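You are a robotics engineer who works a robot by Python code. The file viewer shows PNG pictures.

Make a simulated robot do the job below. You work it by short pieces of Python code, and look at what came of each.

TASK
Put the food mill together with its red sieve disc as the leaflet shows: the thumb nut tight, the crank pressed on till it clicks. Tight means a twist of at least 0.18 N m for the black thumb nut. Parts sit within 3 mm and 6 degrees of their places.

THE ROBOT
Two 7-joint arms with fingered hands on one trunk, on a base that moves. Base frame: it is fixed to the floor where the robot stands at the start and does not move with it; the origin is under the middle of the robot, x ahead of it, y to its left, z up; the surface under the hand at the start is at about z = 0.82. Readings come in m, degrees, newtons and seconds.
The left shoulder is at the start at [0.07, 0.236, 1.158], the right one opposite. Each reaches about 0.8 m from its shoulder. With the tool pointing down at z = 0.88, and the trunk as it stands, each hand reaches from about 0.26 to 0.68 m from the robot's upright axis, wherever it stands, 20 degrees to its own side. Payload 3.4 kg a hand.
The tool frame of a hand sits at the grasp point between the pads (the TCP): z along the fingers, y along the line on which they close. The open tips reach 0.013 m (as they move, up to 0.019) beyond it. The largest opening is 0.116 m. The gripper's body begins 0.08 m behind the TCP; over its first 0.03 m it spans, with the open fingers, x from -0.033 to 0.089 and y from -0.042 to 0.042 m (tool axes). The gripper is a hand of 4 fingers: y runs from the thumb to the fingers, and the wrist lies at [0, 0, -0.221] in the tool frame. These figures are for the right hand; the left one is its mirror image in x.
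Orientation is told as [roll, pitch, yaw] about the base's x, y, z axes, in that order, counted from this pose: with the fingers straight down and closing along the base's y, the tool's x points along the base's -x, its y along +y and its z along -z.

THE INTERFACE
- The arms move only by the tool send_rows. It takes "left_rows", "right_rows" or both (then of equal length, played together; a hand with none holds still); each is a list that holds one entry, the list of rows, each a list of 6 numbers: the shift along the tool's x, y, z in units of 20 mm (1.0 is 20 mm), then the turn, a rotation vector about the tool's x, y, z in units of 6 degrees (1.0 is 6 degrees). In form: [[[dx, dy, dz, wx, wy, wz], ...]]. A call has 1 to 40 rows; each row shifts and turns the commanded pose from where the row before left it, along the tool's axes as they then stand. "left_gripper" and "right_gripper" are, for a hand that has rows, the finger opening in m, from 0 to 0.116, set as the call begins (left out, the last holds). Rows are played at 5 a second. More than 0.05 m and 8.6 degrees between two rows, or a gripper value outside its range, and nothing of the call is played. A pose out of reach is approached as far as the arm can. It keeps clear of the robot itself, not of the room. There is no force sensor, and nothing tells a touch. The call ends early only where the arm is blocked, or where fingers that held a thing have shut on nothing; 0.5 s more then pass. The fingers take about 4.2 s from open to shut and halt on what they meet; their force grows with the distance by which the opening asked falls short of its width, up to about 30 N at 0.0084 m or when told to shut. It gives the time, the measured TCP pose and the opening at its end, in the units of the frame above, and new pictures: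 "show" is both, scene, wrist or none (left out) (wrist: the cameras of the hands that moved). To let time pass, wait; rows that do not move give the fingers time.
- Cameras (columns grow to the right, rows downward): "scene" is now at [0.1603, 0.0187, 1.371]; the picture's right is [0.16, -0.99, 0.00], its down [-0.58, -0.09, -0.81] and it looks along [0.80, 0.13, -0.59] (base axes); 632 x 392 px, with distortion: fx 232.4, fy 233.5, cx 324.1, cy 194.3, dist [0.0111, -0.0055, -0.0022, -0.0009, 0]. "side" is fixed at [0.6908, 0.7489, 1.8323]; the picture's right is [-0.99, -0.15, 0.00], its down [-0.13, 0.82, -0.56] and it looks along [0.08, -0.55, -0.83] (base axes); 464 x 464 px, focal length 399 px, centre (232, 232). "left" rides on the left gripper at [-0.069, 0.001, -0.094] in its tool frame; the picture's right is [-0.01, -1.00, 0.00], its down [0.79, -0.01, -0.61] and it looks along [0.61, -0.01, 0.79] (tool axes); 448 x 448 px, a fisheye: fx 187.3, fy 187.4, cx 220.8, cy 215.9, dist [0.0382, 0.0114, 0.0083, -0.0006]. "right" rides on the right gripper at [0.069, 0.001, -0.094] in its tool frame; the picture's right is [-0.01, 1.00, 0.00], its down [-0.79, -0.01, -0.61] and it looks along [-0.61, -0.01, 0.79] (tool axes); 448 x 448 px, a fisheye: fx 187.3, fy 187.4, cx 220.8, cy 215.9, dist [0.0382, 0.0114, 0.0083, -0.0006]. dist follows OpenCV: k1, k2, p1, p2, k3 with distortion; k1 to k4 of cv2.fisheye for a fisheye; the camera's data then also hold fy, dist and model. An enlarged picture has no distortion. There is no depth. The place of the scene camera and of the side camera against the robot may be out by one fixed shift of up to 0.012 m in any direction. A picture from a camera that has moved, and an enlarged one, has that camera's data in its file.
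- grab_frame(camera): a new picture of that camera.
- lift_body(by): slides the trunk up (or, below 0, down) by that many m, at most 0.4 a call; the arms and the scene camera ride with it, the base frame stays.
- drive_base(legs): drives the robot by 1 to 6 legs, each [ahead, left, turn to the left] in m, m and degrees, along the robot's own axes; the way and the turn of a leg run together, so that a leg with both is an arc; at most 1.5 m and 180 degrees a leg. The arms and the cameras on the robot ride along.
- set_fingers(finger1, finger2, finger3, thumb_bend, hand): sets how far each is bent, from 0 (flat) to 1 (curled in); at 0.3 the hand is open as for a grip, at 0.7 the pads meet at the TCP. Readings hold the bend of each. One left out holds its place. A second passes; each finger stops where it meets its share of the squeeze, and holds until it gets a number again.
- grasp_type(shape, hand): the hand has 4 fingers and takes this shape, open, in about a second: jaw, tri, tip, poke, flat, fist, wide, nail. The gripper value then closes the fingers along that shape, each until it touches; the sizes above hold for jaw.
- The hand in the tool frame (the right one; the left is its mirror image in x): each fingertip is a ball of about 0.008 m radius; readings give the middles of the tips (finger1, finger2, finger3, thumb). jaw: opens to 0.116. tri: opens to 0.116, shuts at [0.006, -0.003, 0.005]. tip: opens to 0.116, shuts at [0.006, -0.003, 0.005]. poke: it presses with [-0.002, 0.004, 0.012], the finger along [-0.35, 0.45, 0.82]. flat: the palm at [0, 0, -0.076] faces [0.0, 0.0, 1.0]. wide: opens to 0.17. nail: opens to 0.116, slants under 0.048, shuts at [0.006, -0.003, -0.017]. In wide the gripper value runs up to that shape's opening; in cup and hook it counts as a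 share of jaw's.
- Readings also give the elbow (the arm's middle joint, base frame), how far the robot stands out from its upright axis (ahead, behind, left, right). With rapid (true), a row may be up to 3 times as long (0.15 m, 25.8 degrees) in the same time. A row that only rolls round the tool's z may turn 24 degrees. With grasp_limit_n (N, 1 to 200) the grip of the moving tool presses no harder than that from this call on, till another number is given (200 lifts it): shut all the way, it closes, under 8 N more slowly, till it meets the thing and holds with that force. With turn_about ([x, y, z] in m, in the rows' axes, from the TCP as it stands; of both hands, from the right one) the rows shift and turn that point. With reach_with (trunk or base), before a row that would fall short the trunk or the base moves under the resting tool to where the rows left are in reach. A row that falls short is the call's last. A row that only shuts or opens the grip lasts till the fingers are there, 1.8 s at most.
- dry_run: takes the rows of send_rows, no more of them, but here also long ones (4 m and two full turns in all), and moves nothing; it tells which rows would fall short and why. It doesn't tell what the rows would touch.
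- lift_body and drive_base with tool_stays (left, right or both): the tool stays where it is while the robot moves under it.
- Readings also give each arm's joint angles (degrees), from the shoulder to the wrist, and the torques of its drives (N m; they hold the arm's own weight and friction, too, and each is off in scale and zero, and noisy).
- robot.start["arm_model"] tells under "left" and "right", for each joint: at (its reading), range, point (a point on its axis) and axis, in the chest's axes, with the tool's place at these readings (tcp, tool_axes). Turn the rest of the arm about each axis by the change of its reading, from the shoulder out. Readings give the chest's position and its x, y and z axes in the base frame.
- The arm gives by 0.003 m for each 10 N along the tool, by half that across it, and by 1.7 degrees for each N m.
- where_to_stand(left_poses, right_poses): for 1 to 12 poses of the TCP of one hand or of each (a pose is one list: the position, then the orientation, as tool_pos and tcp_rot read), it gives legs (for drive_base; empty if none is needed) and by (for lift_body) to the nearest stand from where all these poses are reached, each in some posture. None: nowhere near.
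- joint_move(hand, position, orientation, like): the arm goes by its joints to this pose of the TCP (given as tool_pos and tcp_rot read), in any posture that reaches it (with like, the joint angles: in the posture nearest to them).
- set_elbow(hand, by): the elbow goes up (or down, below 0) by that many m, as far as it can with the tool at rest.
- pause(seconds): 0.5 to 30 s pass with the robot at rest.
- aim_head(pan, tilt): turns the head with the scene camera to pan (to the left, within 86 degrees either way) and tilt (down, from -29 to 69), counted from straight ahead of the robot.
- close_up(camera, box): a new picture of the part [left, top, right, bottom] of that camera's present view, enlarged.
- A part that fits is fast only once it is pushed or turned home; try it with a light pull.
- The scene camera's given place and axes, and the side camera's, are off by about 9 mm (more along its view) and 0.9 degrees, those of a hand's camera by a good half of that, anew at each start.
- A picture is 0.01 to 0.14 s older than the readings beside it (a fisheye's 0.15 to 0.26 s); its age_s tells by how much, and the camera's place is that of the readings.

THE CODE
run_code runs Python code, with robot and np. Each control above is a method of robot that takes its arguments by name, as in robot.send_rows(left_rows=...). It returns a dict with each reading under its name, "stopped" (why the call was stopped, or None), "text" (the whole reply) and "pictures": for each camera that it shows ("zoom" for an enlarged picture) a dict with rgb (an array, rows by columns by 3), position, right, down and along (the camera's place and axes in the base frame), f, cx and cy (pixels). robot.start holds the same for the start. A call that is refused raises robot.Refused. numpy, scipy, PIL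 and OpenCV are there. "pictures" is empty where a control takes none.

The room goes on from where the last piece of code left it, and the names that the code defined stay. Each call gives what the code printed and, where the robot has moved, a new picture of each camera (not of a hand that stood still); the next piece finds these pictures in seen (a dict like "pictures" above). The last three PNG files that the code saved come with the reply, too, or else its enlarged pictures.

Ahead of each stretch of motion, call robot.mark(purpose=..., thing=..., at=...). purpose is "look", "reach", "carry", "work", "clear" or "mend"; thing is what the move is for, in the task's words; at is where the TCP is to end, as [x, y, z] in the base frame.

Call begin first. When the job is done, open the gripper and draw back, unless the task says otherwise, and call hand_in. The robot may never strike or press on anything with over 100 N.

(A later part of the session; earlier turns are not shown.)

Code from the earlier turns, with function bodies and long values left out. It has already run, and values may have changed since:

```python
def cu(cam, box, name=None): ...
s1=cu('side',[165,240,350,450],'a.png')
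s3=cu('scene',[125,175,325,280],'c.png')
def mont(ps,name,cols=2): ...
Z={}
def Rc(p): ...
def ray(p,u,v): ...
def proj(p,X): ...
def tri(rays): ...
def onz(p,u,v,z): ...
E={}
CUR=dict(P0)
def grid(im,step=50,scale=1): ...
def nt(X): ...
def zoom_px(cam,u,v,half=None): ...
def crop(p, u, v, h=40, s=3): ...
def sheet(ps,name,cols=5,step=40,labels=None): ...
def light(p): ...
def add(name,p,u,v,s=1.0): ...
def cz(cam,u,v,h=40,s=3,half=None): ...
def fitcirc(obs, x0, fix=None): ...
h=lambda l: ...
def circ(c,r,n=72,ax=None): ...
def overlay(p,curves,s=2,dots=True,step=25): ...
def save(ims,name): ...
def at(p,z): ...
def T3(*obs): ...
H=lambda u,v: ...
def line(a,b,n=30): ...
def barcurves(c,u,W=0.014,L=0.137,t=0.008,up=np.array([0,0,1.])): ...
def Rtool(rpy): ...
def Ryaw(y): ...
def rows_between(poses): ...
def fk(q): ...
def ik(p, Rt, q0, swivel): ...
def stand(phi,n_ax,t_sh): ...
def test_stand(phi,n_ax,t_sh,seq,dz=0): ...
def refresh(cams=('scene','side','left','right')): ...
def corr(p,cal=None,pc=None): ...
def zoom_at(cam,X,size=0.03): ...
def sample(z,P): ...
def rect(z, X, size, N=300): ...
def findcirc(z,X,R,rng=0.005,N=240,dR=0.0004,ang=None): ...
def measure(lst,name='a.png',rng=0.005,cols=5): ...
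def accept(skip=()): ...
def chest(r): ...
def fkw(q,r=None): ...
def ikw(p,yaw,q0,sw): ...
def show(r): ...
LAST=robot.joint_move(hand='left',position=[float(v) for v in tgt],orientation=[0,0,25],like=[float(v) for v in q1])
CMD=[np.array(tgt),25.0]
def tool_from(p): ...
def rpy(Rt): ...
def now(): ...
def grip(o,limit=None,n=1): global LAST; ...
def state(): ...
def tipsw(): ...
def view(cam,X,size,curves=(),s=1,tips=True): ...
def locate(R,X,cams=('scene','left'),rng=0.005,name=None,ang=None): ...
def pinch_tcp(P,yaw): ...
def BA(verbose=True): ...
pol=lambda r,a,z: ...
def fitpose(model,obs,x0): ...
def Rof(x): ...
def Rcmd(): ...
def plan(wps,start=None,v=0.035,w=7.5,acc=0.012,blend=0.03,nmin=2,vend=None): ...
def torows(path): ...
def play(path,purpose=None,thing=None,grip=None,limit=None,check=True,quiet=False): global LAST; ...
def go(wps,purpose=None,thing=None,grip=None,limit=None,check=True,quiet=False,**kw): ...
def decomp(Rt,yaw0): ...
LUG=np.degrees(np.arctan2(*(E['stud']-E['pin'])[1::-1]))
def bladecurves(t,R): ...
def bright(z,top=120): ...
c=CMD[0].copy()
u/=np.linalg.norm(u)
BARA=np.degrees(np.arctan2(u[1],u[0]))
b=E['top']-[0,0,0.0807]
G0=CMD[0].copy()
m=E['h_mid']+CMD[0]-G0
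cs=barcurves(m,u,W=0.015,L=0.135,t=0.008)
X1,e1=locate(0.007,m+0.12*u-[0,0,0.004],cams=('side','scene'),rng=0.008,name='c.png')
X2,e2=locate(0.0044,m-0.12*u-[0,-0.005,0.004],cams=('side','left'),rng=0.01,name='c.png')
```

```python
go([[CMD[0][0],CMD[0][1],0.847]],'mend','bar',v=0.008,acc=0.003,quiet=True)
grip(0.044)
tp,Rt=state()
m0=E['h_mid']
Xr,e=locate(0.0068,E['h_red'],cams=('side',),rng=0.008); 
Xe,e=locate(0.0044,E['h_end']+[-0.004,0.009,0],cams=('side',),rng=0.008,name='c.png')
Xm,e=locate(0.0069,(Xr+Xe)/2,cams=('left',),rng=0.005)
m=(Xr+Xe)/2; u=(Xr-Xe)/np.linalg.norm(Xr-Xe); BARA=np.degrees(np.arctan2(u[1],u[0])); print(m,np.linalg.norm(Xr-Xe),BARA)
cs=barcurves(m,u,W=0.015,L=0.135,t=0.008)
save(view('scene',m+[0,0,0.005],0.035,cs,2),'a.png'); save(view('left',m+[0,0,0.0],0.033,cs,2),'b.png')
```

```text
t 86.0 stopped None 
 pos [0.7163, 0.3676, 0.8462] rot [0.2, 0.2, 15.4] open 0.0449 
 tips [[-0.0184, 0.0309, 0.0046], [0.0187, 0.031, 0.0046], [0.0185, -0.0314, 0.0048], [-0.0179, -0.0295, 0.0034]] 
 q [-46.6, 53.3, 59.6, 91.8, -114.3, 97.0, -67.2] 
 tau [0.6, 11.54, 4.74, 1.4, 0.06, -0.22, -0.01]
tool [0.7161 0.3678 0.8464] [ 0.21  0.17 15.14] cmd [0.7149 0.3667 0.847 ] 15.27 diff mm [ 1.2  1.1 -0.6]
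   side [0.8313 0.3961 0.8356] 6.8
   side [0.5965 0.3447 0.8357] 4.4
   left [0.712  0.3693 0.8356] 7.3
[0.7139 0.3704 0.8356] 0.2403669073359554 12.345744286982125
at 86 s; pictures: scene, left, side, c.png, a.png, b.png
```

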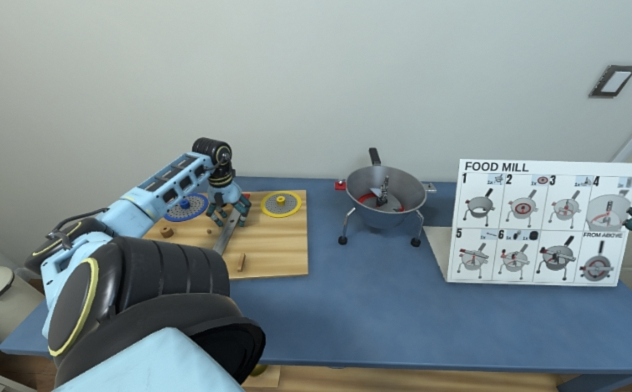

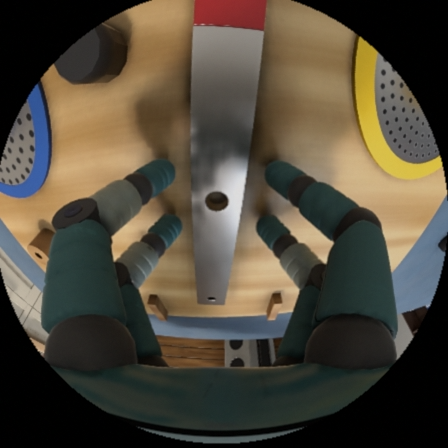

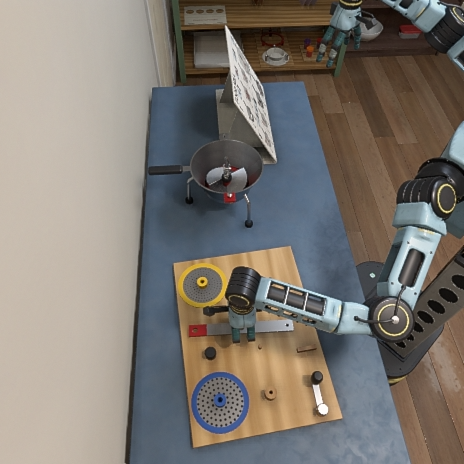

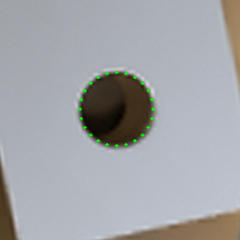

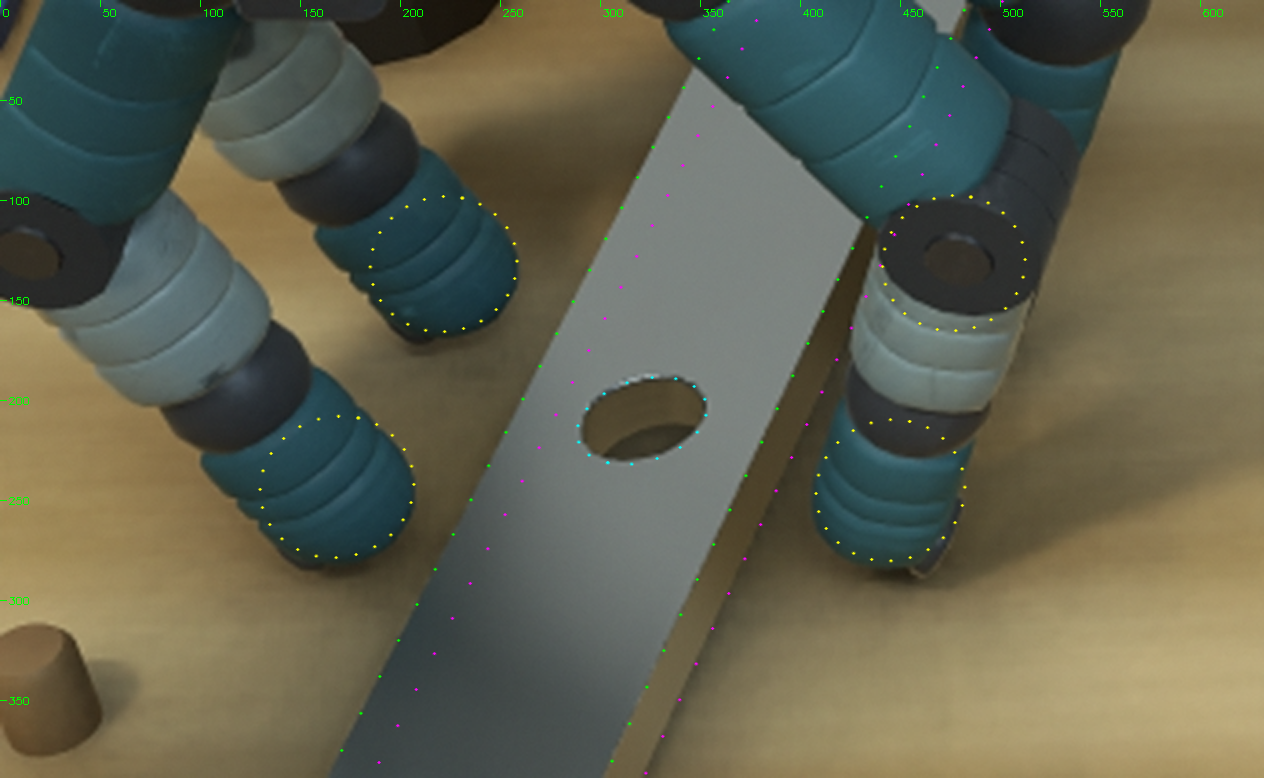

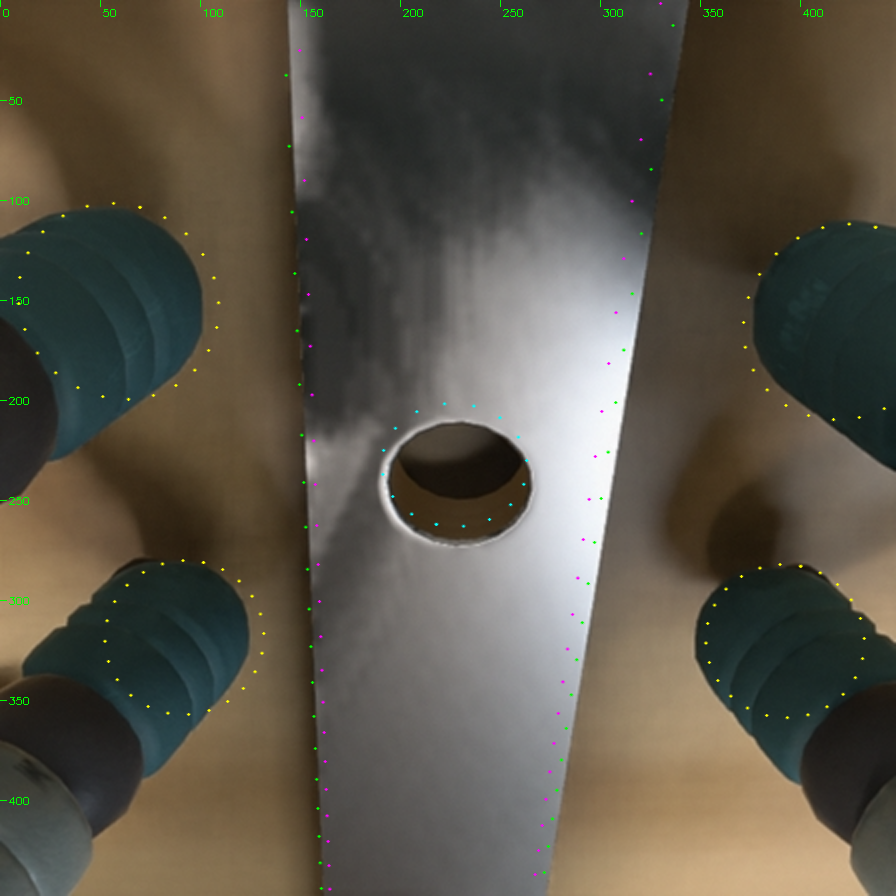

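```python
BAR0=m.copy()
go([[m[0]-0.001,m[1]-0.001,0.845,BARA],[m[0]-0.001,m[1]-0.001,0.8403]],'mend','bar',acc=0.003,blend=0.001)
grip(0.025,limit=12)
tp,Rt=state()
save(view('scene',m+[0,0,0.005],0.028,cs,2),'a.png'); save(view('left',m+[0,0,0.0],0.03,cs,2),'b.png'); print(LAST['left_bend'])
```

```text
rows 5
t 87.3 stopped None 
 pos [0.7125, 0.3695, 0.8441] rot [0.1, 0.3, 12.5] open 0.0443 
 tips [[-0.0191, 0.0297, 0.0048], [0.0194, 0.0305, 0.0052], [0.0194, -0.0299, 0.0045], [-0.0179, -0.0295, 0.0034]] 
 q [-47.2, 52.9, 59.6, 91.6, -114.2, 96.4, -70.4] 
 tau [-0.85, 7.96, 2.34, 0.67, 0.39, 0.06, -0.04]
 cmd [0.7129 0.3694 0.8403] 12.3 [0. 0.]
t 88.9 stopped None 
 pos [0.7126, 0.3698, 0.8436] rot [0.3, 0.2, 12.3] open 0.0284 
 tips [[-0.0195, 0.0213, 0.0041], [0.0196, 0.0202, 0.0044], [0.0189, -0.0217, 0.0034], [-0.019, -0.0195, 0.0041]] 
 q [-47.2, 53.0, 59.4, 91.6, -114.3, 96.2, -70.5] 
 tau [-0.73, 8.53, 2.89, 0.76, 0.25, -0.15, 0.01]
tool [0.7142 0.3694 0.8422] [ 0.31  0.13 12.24] cmd [0.7129 0.3694 0.8403] 12.35 diff mm [ 1.3 -0.1  1.9]
[0.62, 0.62, 0.62, 0.6]
at 89 s; pictures: scene, left, side, a.png, b.png
```

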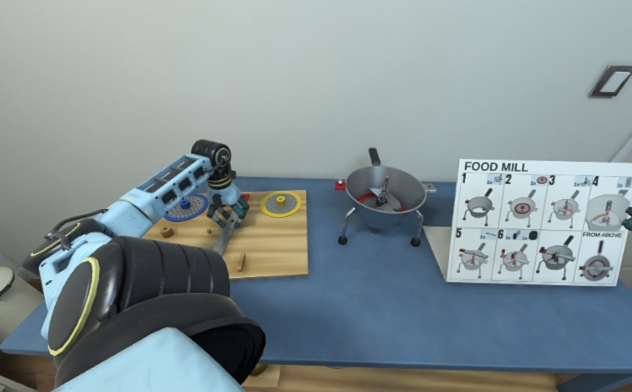

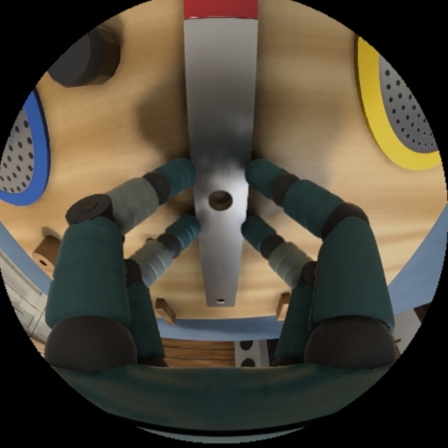

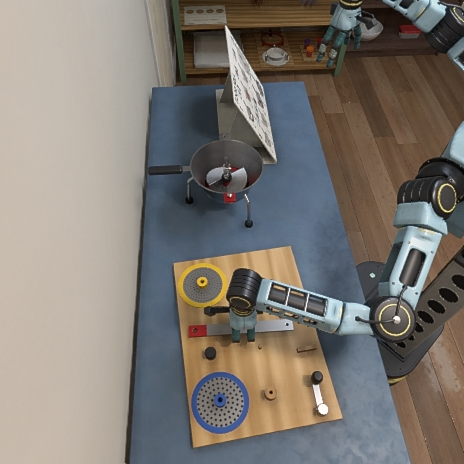

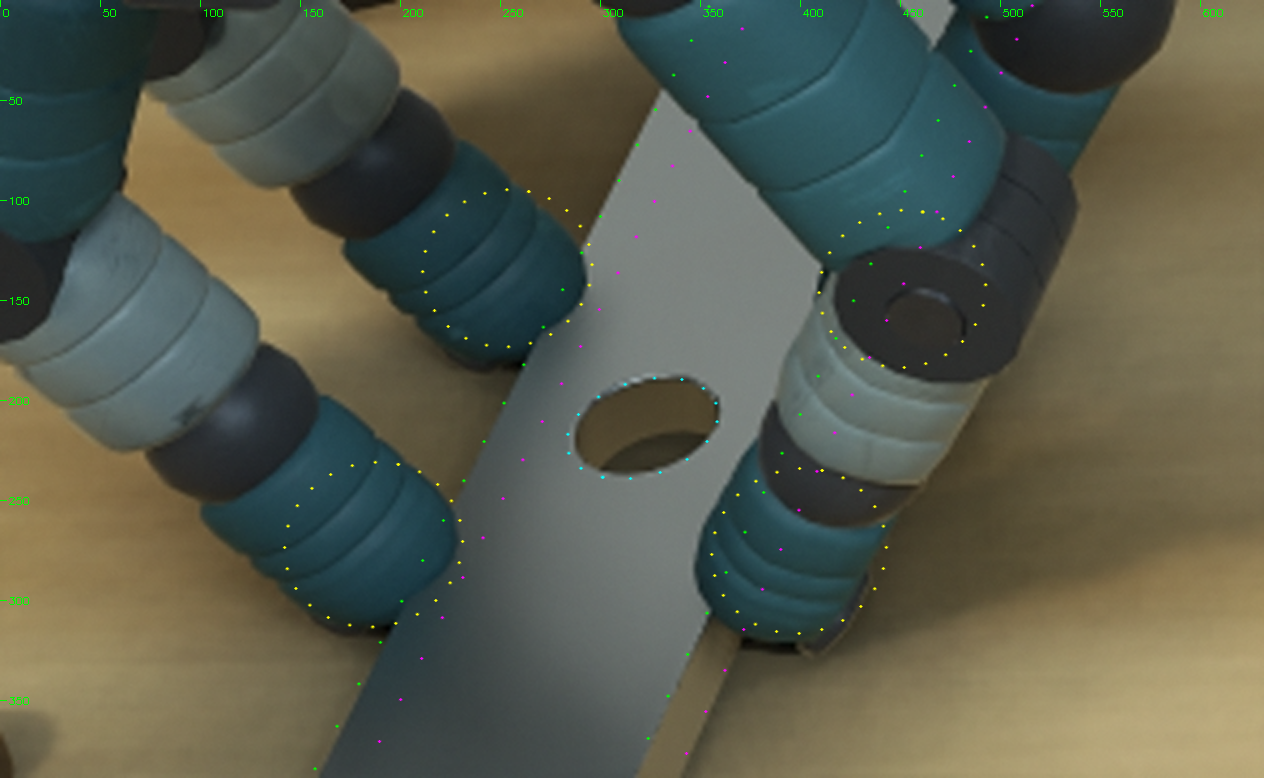

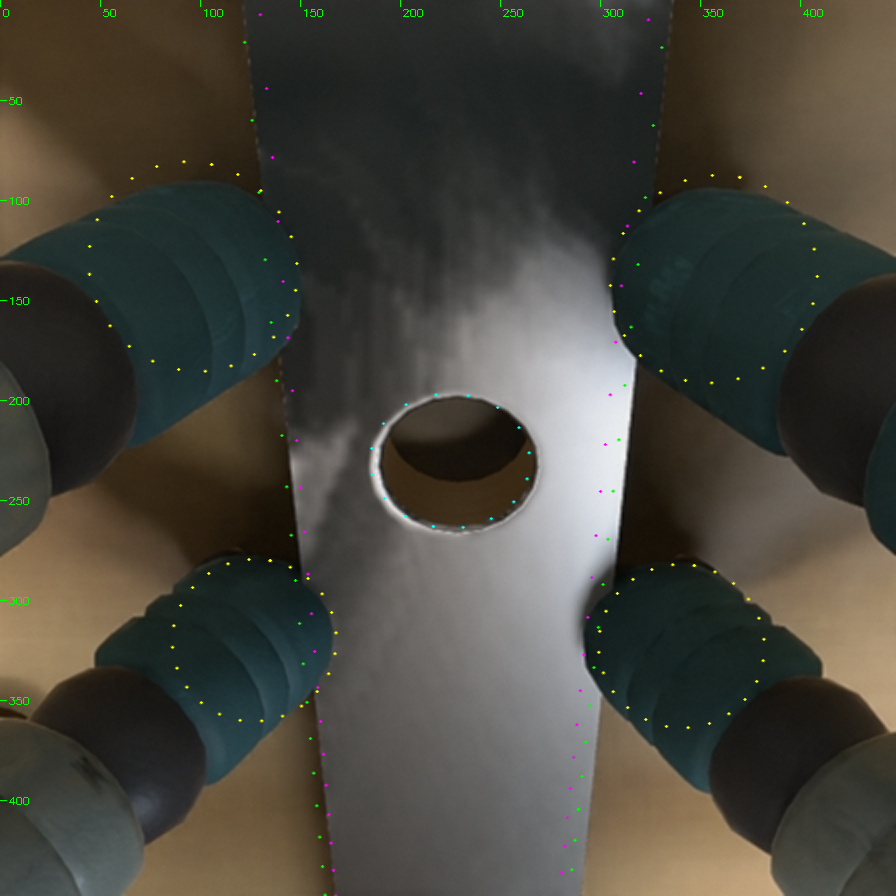

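```python
def in_hand(R,Xt,rng=0.004):
    # circle seen by the hand camera, in tool coordinates (on the plane of Xt)
    tp,Rt=tool_from(CUR['left']); X=tp+Rt@np.array(Xt); z=zoom_at('left',X,R+rng+0.003); Y,r,im=findcirc(z,X,R,rng); return Rt.T@(Y-tp),r
print(in_hand(0.007,[0,0,0.007]),in_hand(0.0044,[0.12,0,0.007],0.008))
go([[CMD[0][0],CMD[0][1],0.858]],'carry','bar',v=0.006,acc=0.002)
tp,Rt=state()
print(in_hand(0.007,[0,0,0.007]),in_hand(0.0044,[0.12,0,0.007],0.008))
m=BAR0+[0,0,0.015]; cs=barcurves(m,u,W=0.015,L=0.135,t=0.008)
save(view('scene',m+[0,0,0.005],0.028,cs,2),'a.png'); save(view('left',m+[0,0,0.0],0.03,cs,2),'b.png'); print(LAST['left_bend'])
```

```text
(array([0.0007, 0.0002, 0.007 ]), np.float64(0.0073)) (array([ 0.1218, -0.0012,  0.007 ]), np.float64(0.0044))
rows 6
t 90.8 stopped None 
 pos [0.7134, 0.3705, 0.859] rot [0.1, 0.4, 12.4] open 0.0242 
 tips [[-0.0194, 0.02, 0.0036], [0.0196, 0.0202, 0.0044], [0.0193, -0.0203, 0.0056], [-0.0198, -0.0201, 0.0049]] 
 q [-47.7, 53.2, 62.0, 92.7, -113.7, 98.8, -70.1] 
 tau [0.18, 11.35, 4.9, 1.69, 0.03, -0.13, -0.02]
 cmd [0.7129 0.3694 0.858 ] 12.3 [0. 0.]
tool [0.713  0.3697 0.857 ] [ 0.17  0.34 12.38] cmd [0.7129 0.3694 0.858 ] 12.35 diff mm [ 0.1  0.2 -1. ]
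(array([-0.0037,  0.001 ,  0.007 ]), np.float64(0.0066)) (array([0.1121, 0.0047, 0.007 ]), np.float64(0.004200000000000001))
[0.62, 0.62, 0.62, 0.61]
at 91 s; pictures: scene, left, side, a.png, b.png
```

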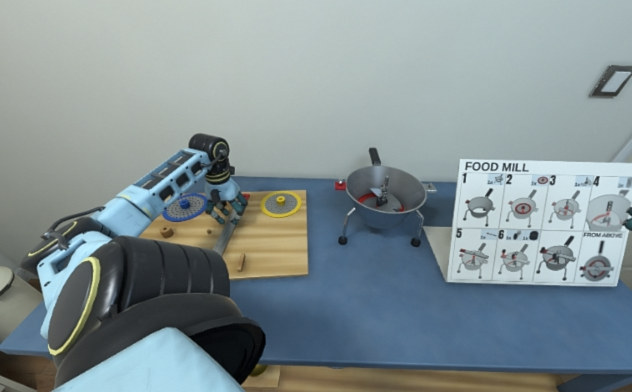

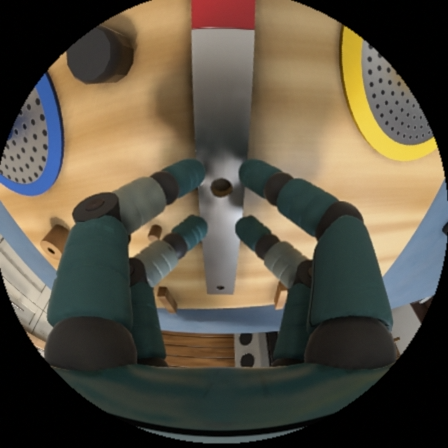

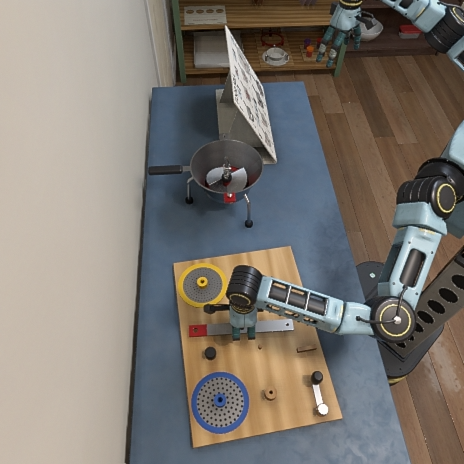

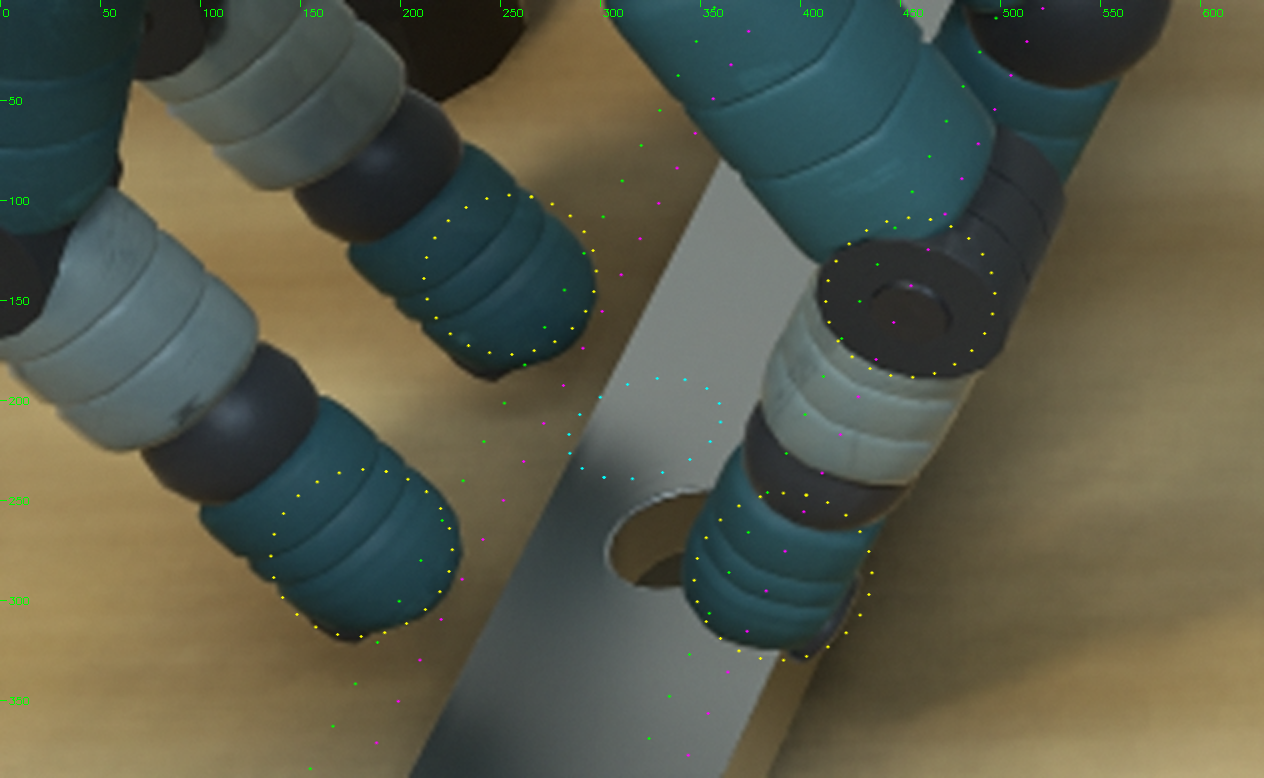

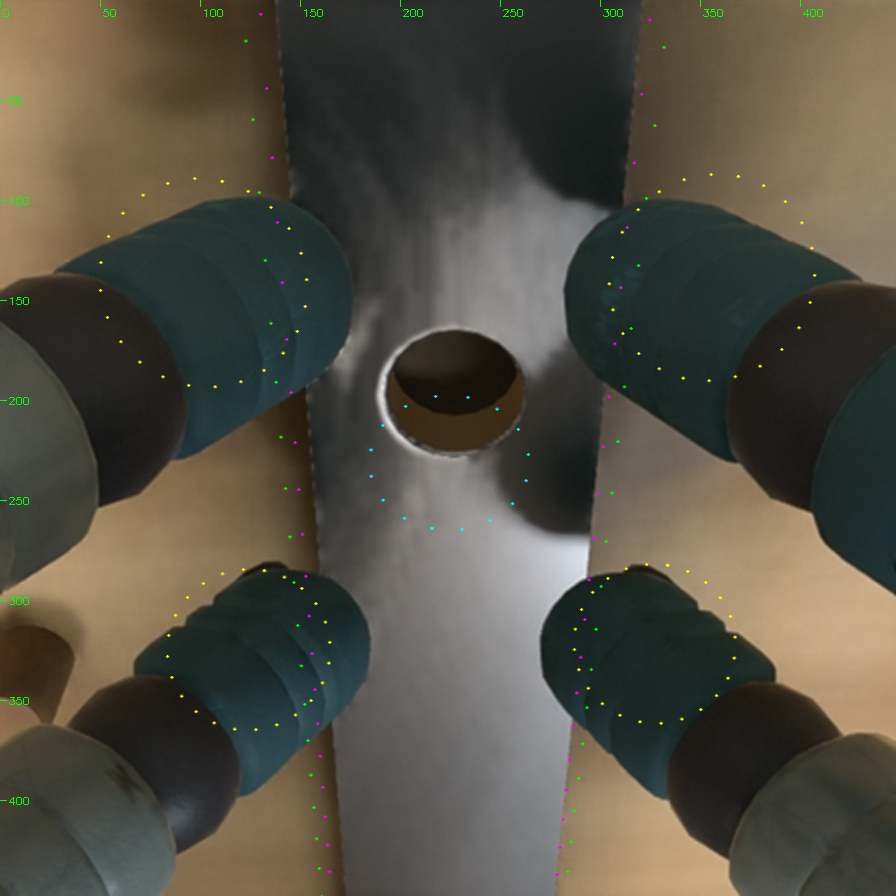

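```python
Xr,e=locate(0.0068,BAR0+0.12*u,cams=('side',),rng=0.008); Xe,e=locate(0.0044,BAR0-0.12*u,cams=('side',),rng=0.008,name='c.png')
m=(Xr+Xe)/2; u=(Xr-Xe)/np.linalg.norm(Xr-Xe); BARA=np.degrees(np.arctan2(u[1],u[0])); print(m,np.linalg.norm(Xr-Xe),BARA)
assert abs(np.linalg.norm(Xr-Xe)-0.2403)<0.001
BAR0=m.copy()
go([[m[0]-0.0005,m[1]-0.0005,0.8458,BARA]],'mend','bar',acc=0.004)
grip(0.0,limit=16)
tp,Rt=state(); cs=barcurves(m,u,W=0.015,L=0.135,t=0.008)
print(in_hand(0.007,[0,0,0.011]),in_hand(0.0044,[0.12,0,0.011],0.008))
save(view('scene',m+[0,0,0.005],0.028,cs,2),'a.png'); save(view('left',m+[0,0,0.0],0.03,cs,2),'b.png'); print(LAST['left_bend'])
```

```text
side [0.8307 0.3964 0.8356] 6.8
   side [0.5961 0.3436 0.8357] 4.4
[0.7134 0.37   0.8356] 0.24042953094498892 12.680548895230064
rows 4
t 92.3 stopped None 
 pos [0.7127, 0.3697, 0.847] rot [0.1, 0.4, 12.8] open 0.0251 
 tips [[-0.0189, 0.0209, 0.0053], [0.0191, 0.0207, 0.0046], [0.0186, -0.021, 0.0046], [-0.0199, -0.0206, 0.0051]] 
 q [-47.4, 53.0, 60.1, 92.0, -114.0, 96.9, -69.9] 
 tau [0.06, 10.58, 3.99, 0.99, -0.07, -0.17, 0.02]
 cmd [0.7129 0.3695 0.8458] 12.7 [0. 0.]
t 93.2 stopped None 
 pos [0.7126, 0.3694, 0.8482] rot [0.2, 0.4, 12.8] open 0.0219 
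 tips [[-0.0182, 0.014, 0.0028], [0.0189, 0.0148, 0.0028], [0.0188, -0.0147, 0.0032], [-0.0195, -0.0145, 0.0024]] 
 q [-47.4, 53.0, 60.3, 92.0, -114.0, 97.0, -69.8] 
 tau [-0.45, 8.96, 3.07, 0.62, 0.29, -0.18, 0.01]
tool [0.7136 0.3695 0.848 ] [ 0.15  0.29 12.81] cmd [0.7129 0.3695 0.8458] 12.68 diff mm [ 0.7 -0.1  2.2]
(array([0.    , 0.0003, 0.011 ]), np.float64(0.0072)) (array([0.1193, 0.0007, 0.011 ]), np.float64(0.0043))
[0.66, 0.66, 0.66, 0.63]
at 93 s; pictures: scene, left, side, c.png, a.png, b.png
```

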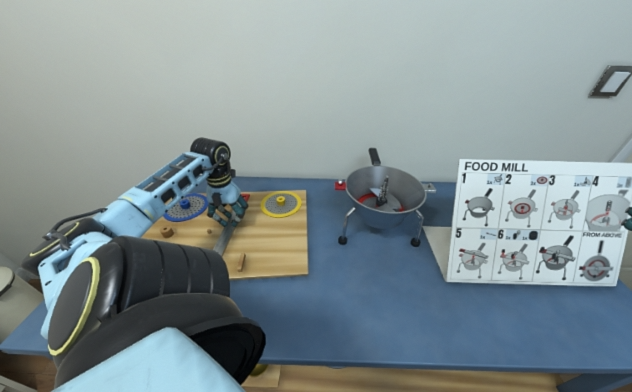

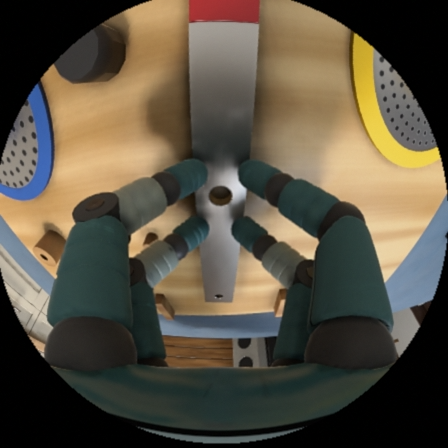

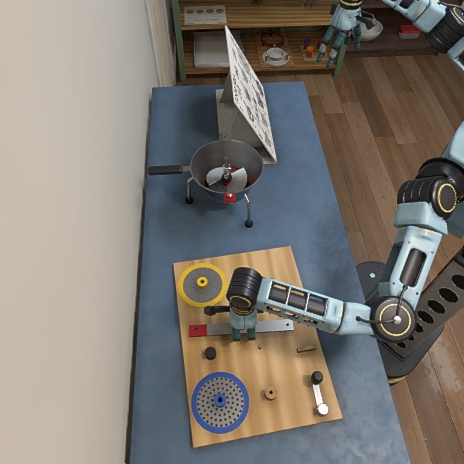

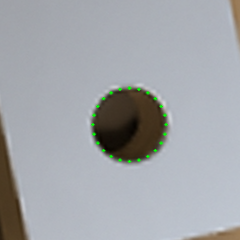

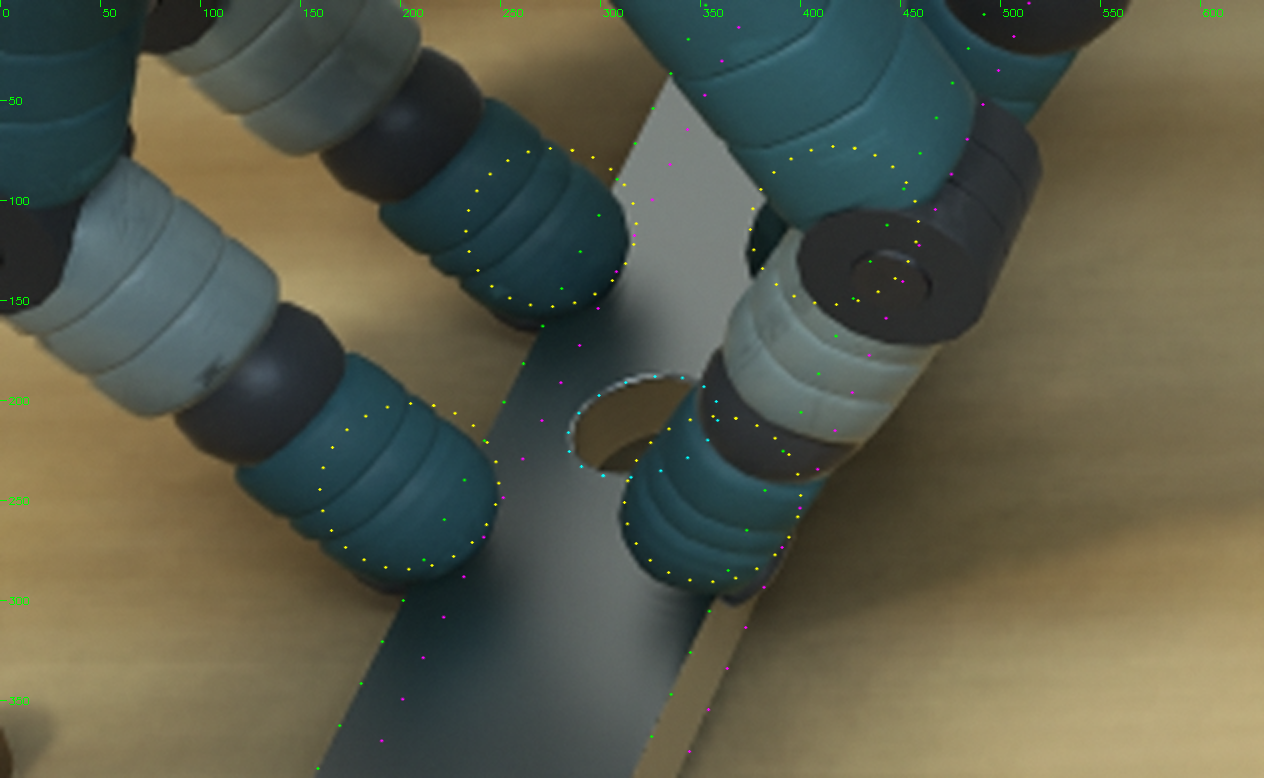

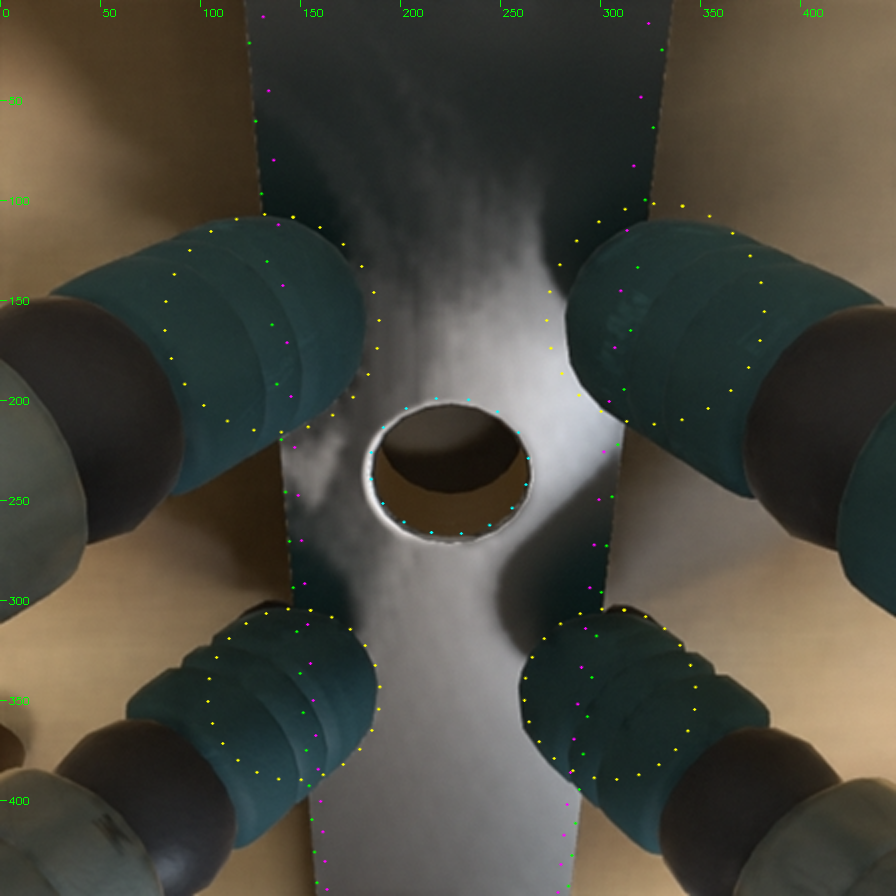

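```python
go([[CMD[0][0],CMD[0][1],0.866]],'carry','bar',v=0.006,acc=0.002)
tp,Rt=state()
print(in_hand(0.007,[0,0,0.011]),in_hand(0.0044,[0.12,0,0.011],0.008))
m=BAR0+[0,0,0.018]; cs=barcurves(m,u,W=0.015,L=0.135,t=0.008)
save(view('scene',m+[0,0,0.005],0.028,cs,2),'a.png'); save(view('left',m+[0,0,0.0],0.03,cs,2),'b.png'); print(LAST['left_bend'])
s1['cam']='side'; s3['cam']='scene'; Z['d_side']['cam']='side'; Z['d_scene']['cam']='scene'
print(T3((Z['d_side'],H(696,747)),(Z['d_scene'],H(284,511))),T3((Z['d_side'],H(908,715)),(Z['d_scene'],H(272,661))))
print(T3((s1,(319,240)),(s3,(255,240))),T3((s1,(362,235)),(s3,(243,283))))
```

```text
rows 7
t 95.0 stopped None 
 pos [0.7129, 0.3712, 0.864] rot [0.2, 0.5, 12.9] open 0.0203 
 tips [[-0.0182, 0.014, 0.0028], [0.0189, 0.0148, 0.0028], [0.0188, -0.0147, 0.0032], [-0.0195, -0.0145, 0.0024]] 
 q [-47.8, 53.5, 63.0, 92.9, -113.4, 99.7, -69.6] 
 tau [0.66, 12.24, 5.2, 1.51, 0.11, -0.13, -0.02]
 cmd [0.7129 0.3695 0.866 ] 12.7 [0. 0.]
tool [0.7125 0.37   0.8644] [ 0.17  0.42 12.76] cmd [0.7129 0.3695 0.866 ] 12.68 diff mm [-0.4  0.5 -1.6]
(array([-0.0003, -0.0001,  0.011 ]), np.float64(0.0072)) (array([0.1179, 0.0003, 0.011 ]), np.float64(0.0043))
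[0.66, 0.66, 0.66, 0.63]
(array([0.6116, 0.2743, 0.8414]), [0.0003, 0.0003]) (array([0.5649, 0.2587, 0.8414]), [0.0001, 0.0001])
(array([0.5672, 0.4061, 0.8409]), [0.0014, 0.0014]) (array([0.5198, 0.391 , 0.8394]), [0.0002, 0.0002])
at 95 s; pictures: scene, left, side, a.png, b.png
```

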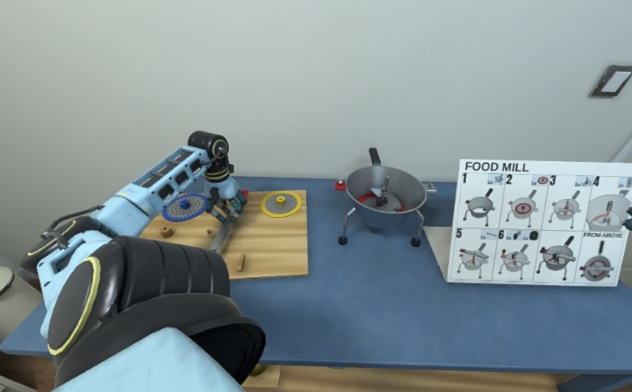

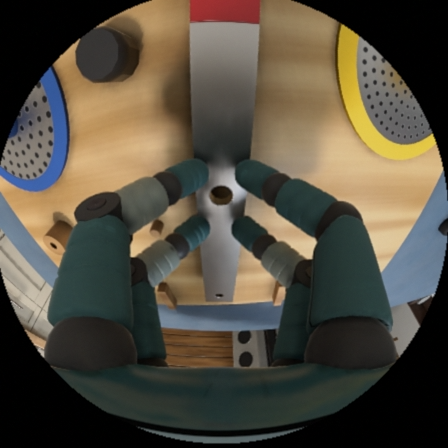

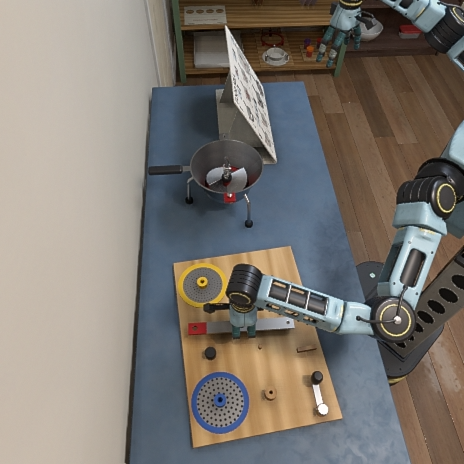

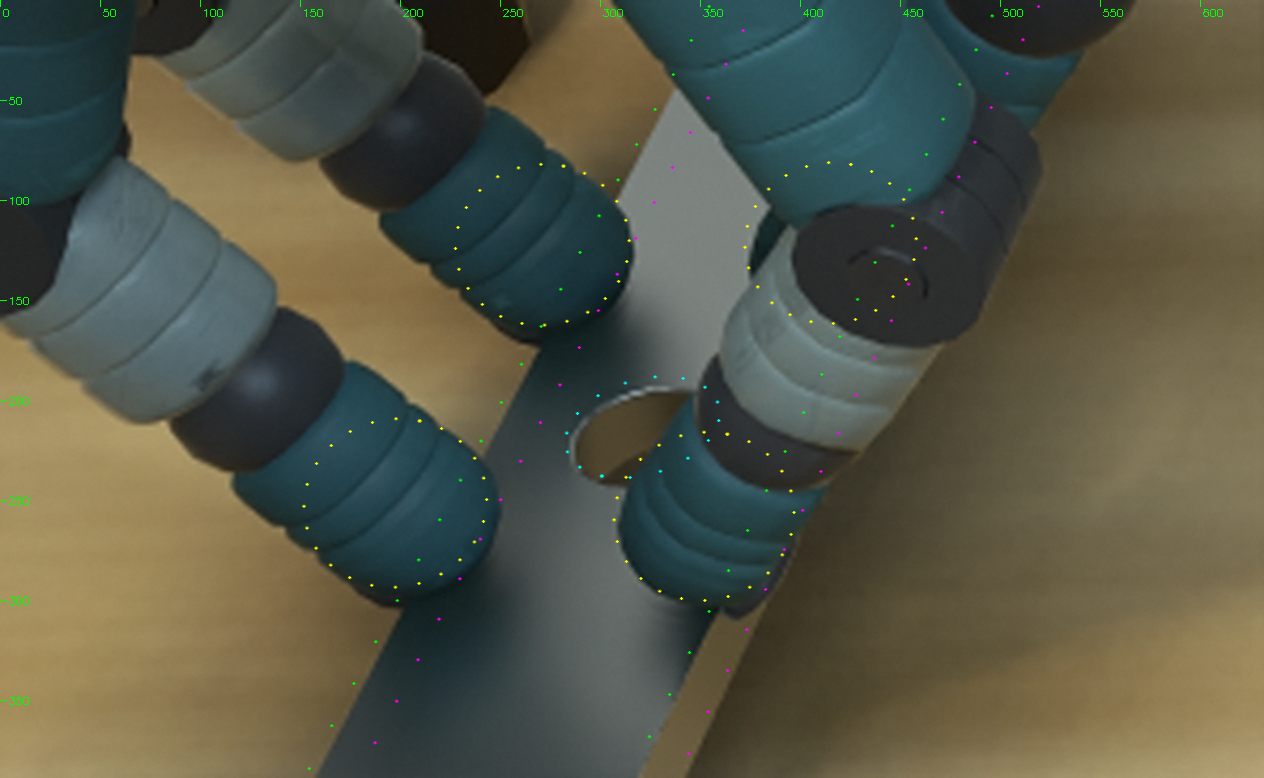

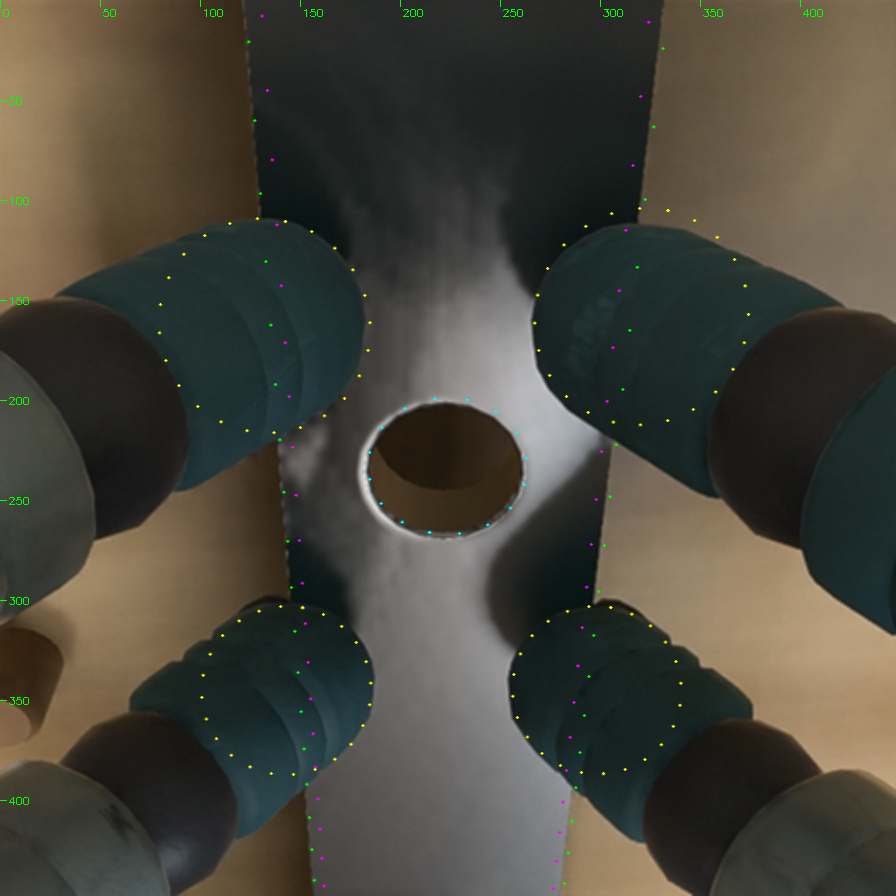

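```python
go([[0.672,0.335,0.875,25],[0.655,0.27,0.875,LUG]],'carry','bar',v=0.025,w=7,acc=0.006,blend=0.03)
tp,Rt=state()
print(in_hand(0.007,[0,0,0.011]),in_hand(0.0044,[0.12,0,0.011],0.008))
m=CMD[0]-[0,0,0.0135]; u=-Rcmd()[:,0]; cs=barcurves(m,u,W=0.015,L=0.135,t=0.008)
save(view('scene',m+[0,0,0.0],0.022,cs,2,tips=False),'a.png'); save(view('left',m+[0,0,0.0],0.03,cs,2),'b.png'); print(LAST['left_bend'])
```

```text
rows 18
t 99.1 stopped None 
 pos [0.6562, 0.2719, 0.8765] rot [0.4, -0.1, 103.1] open 0.0203 
 tips [[-0.0182, 0.014, 0.0028], [0.0189, 0.0148, 0.0028], [0.0188, -0.0147, 0.0032], [-0.0195, -0.0145, 0.0024]] 
 q [-48.0, 45.7, 60.2, 119.4, -113.4, 106.0, 39.6] 
 tau [0.45, 9.76, 4.77, 1.4, 0.08, -0.09, 0.02]
 cmd [0.655 0.27  0.875] 103.1 [0. 0.]
tool [0.6554 0.2717 0.8746] [  0.38  -0.2  103.  ] cmd [0.655 0.27  0.875] 103.14 diff mm [ 0.4  1.7 -0.4]
(array([-0.0004, -0.0001,  0.011 ]), np.float64(0.0069)) (array([0.1178, 0.0003, 0.011 ]), np.float64(0.0041))
[0.66, 0.66, 0.66, 0.63]
at 99 s; pictures: scene, left, side, a.png, b.png
```

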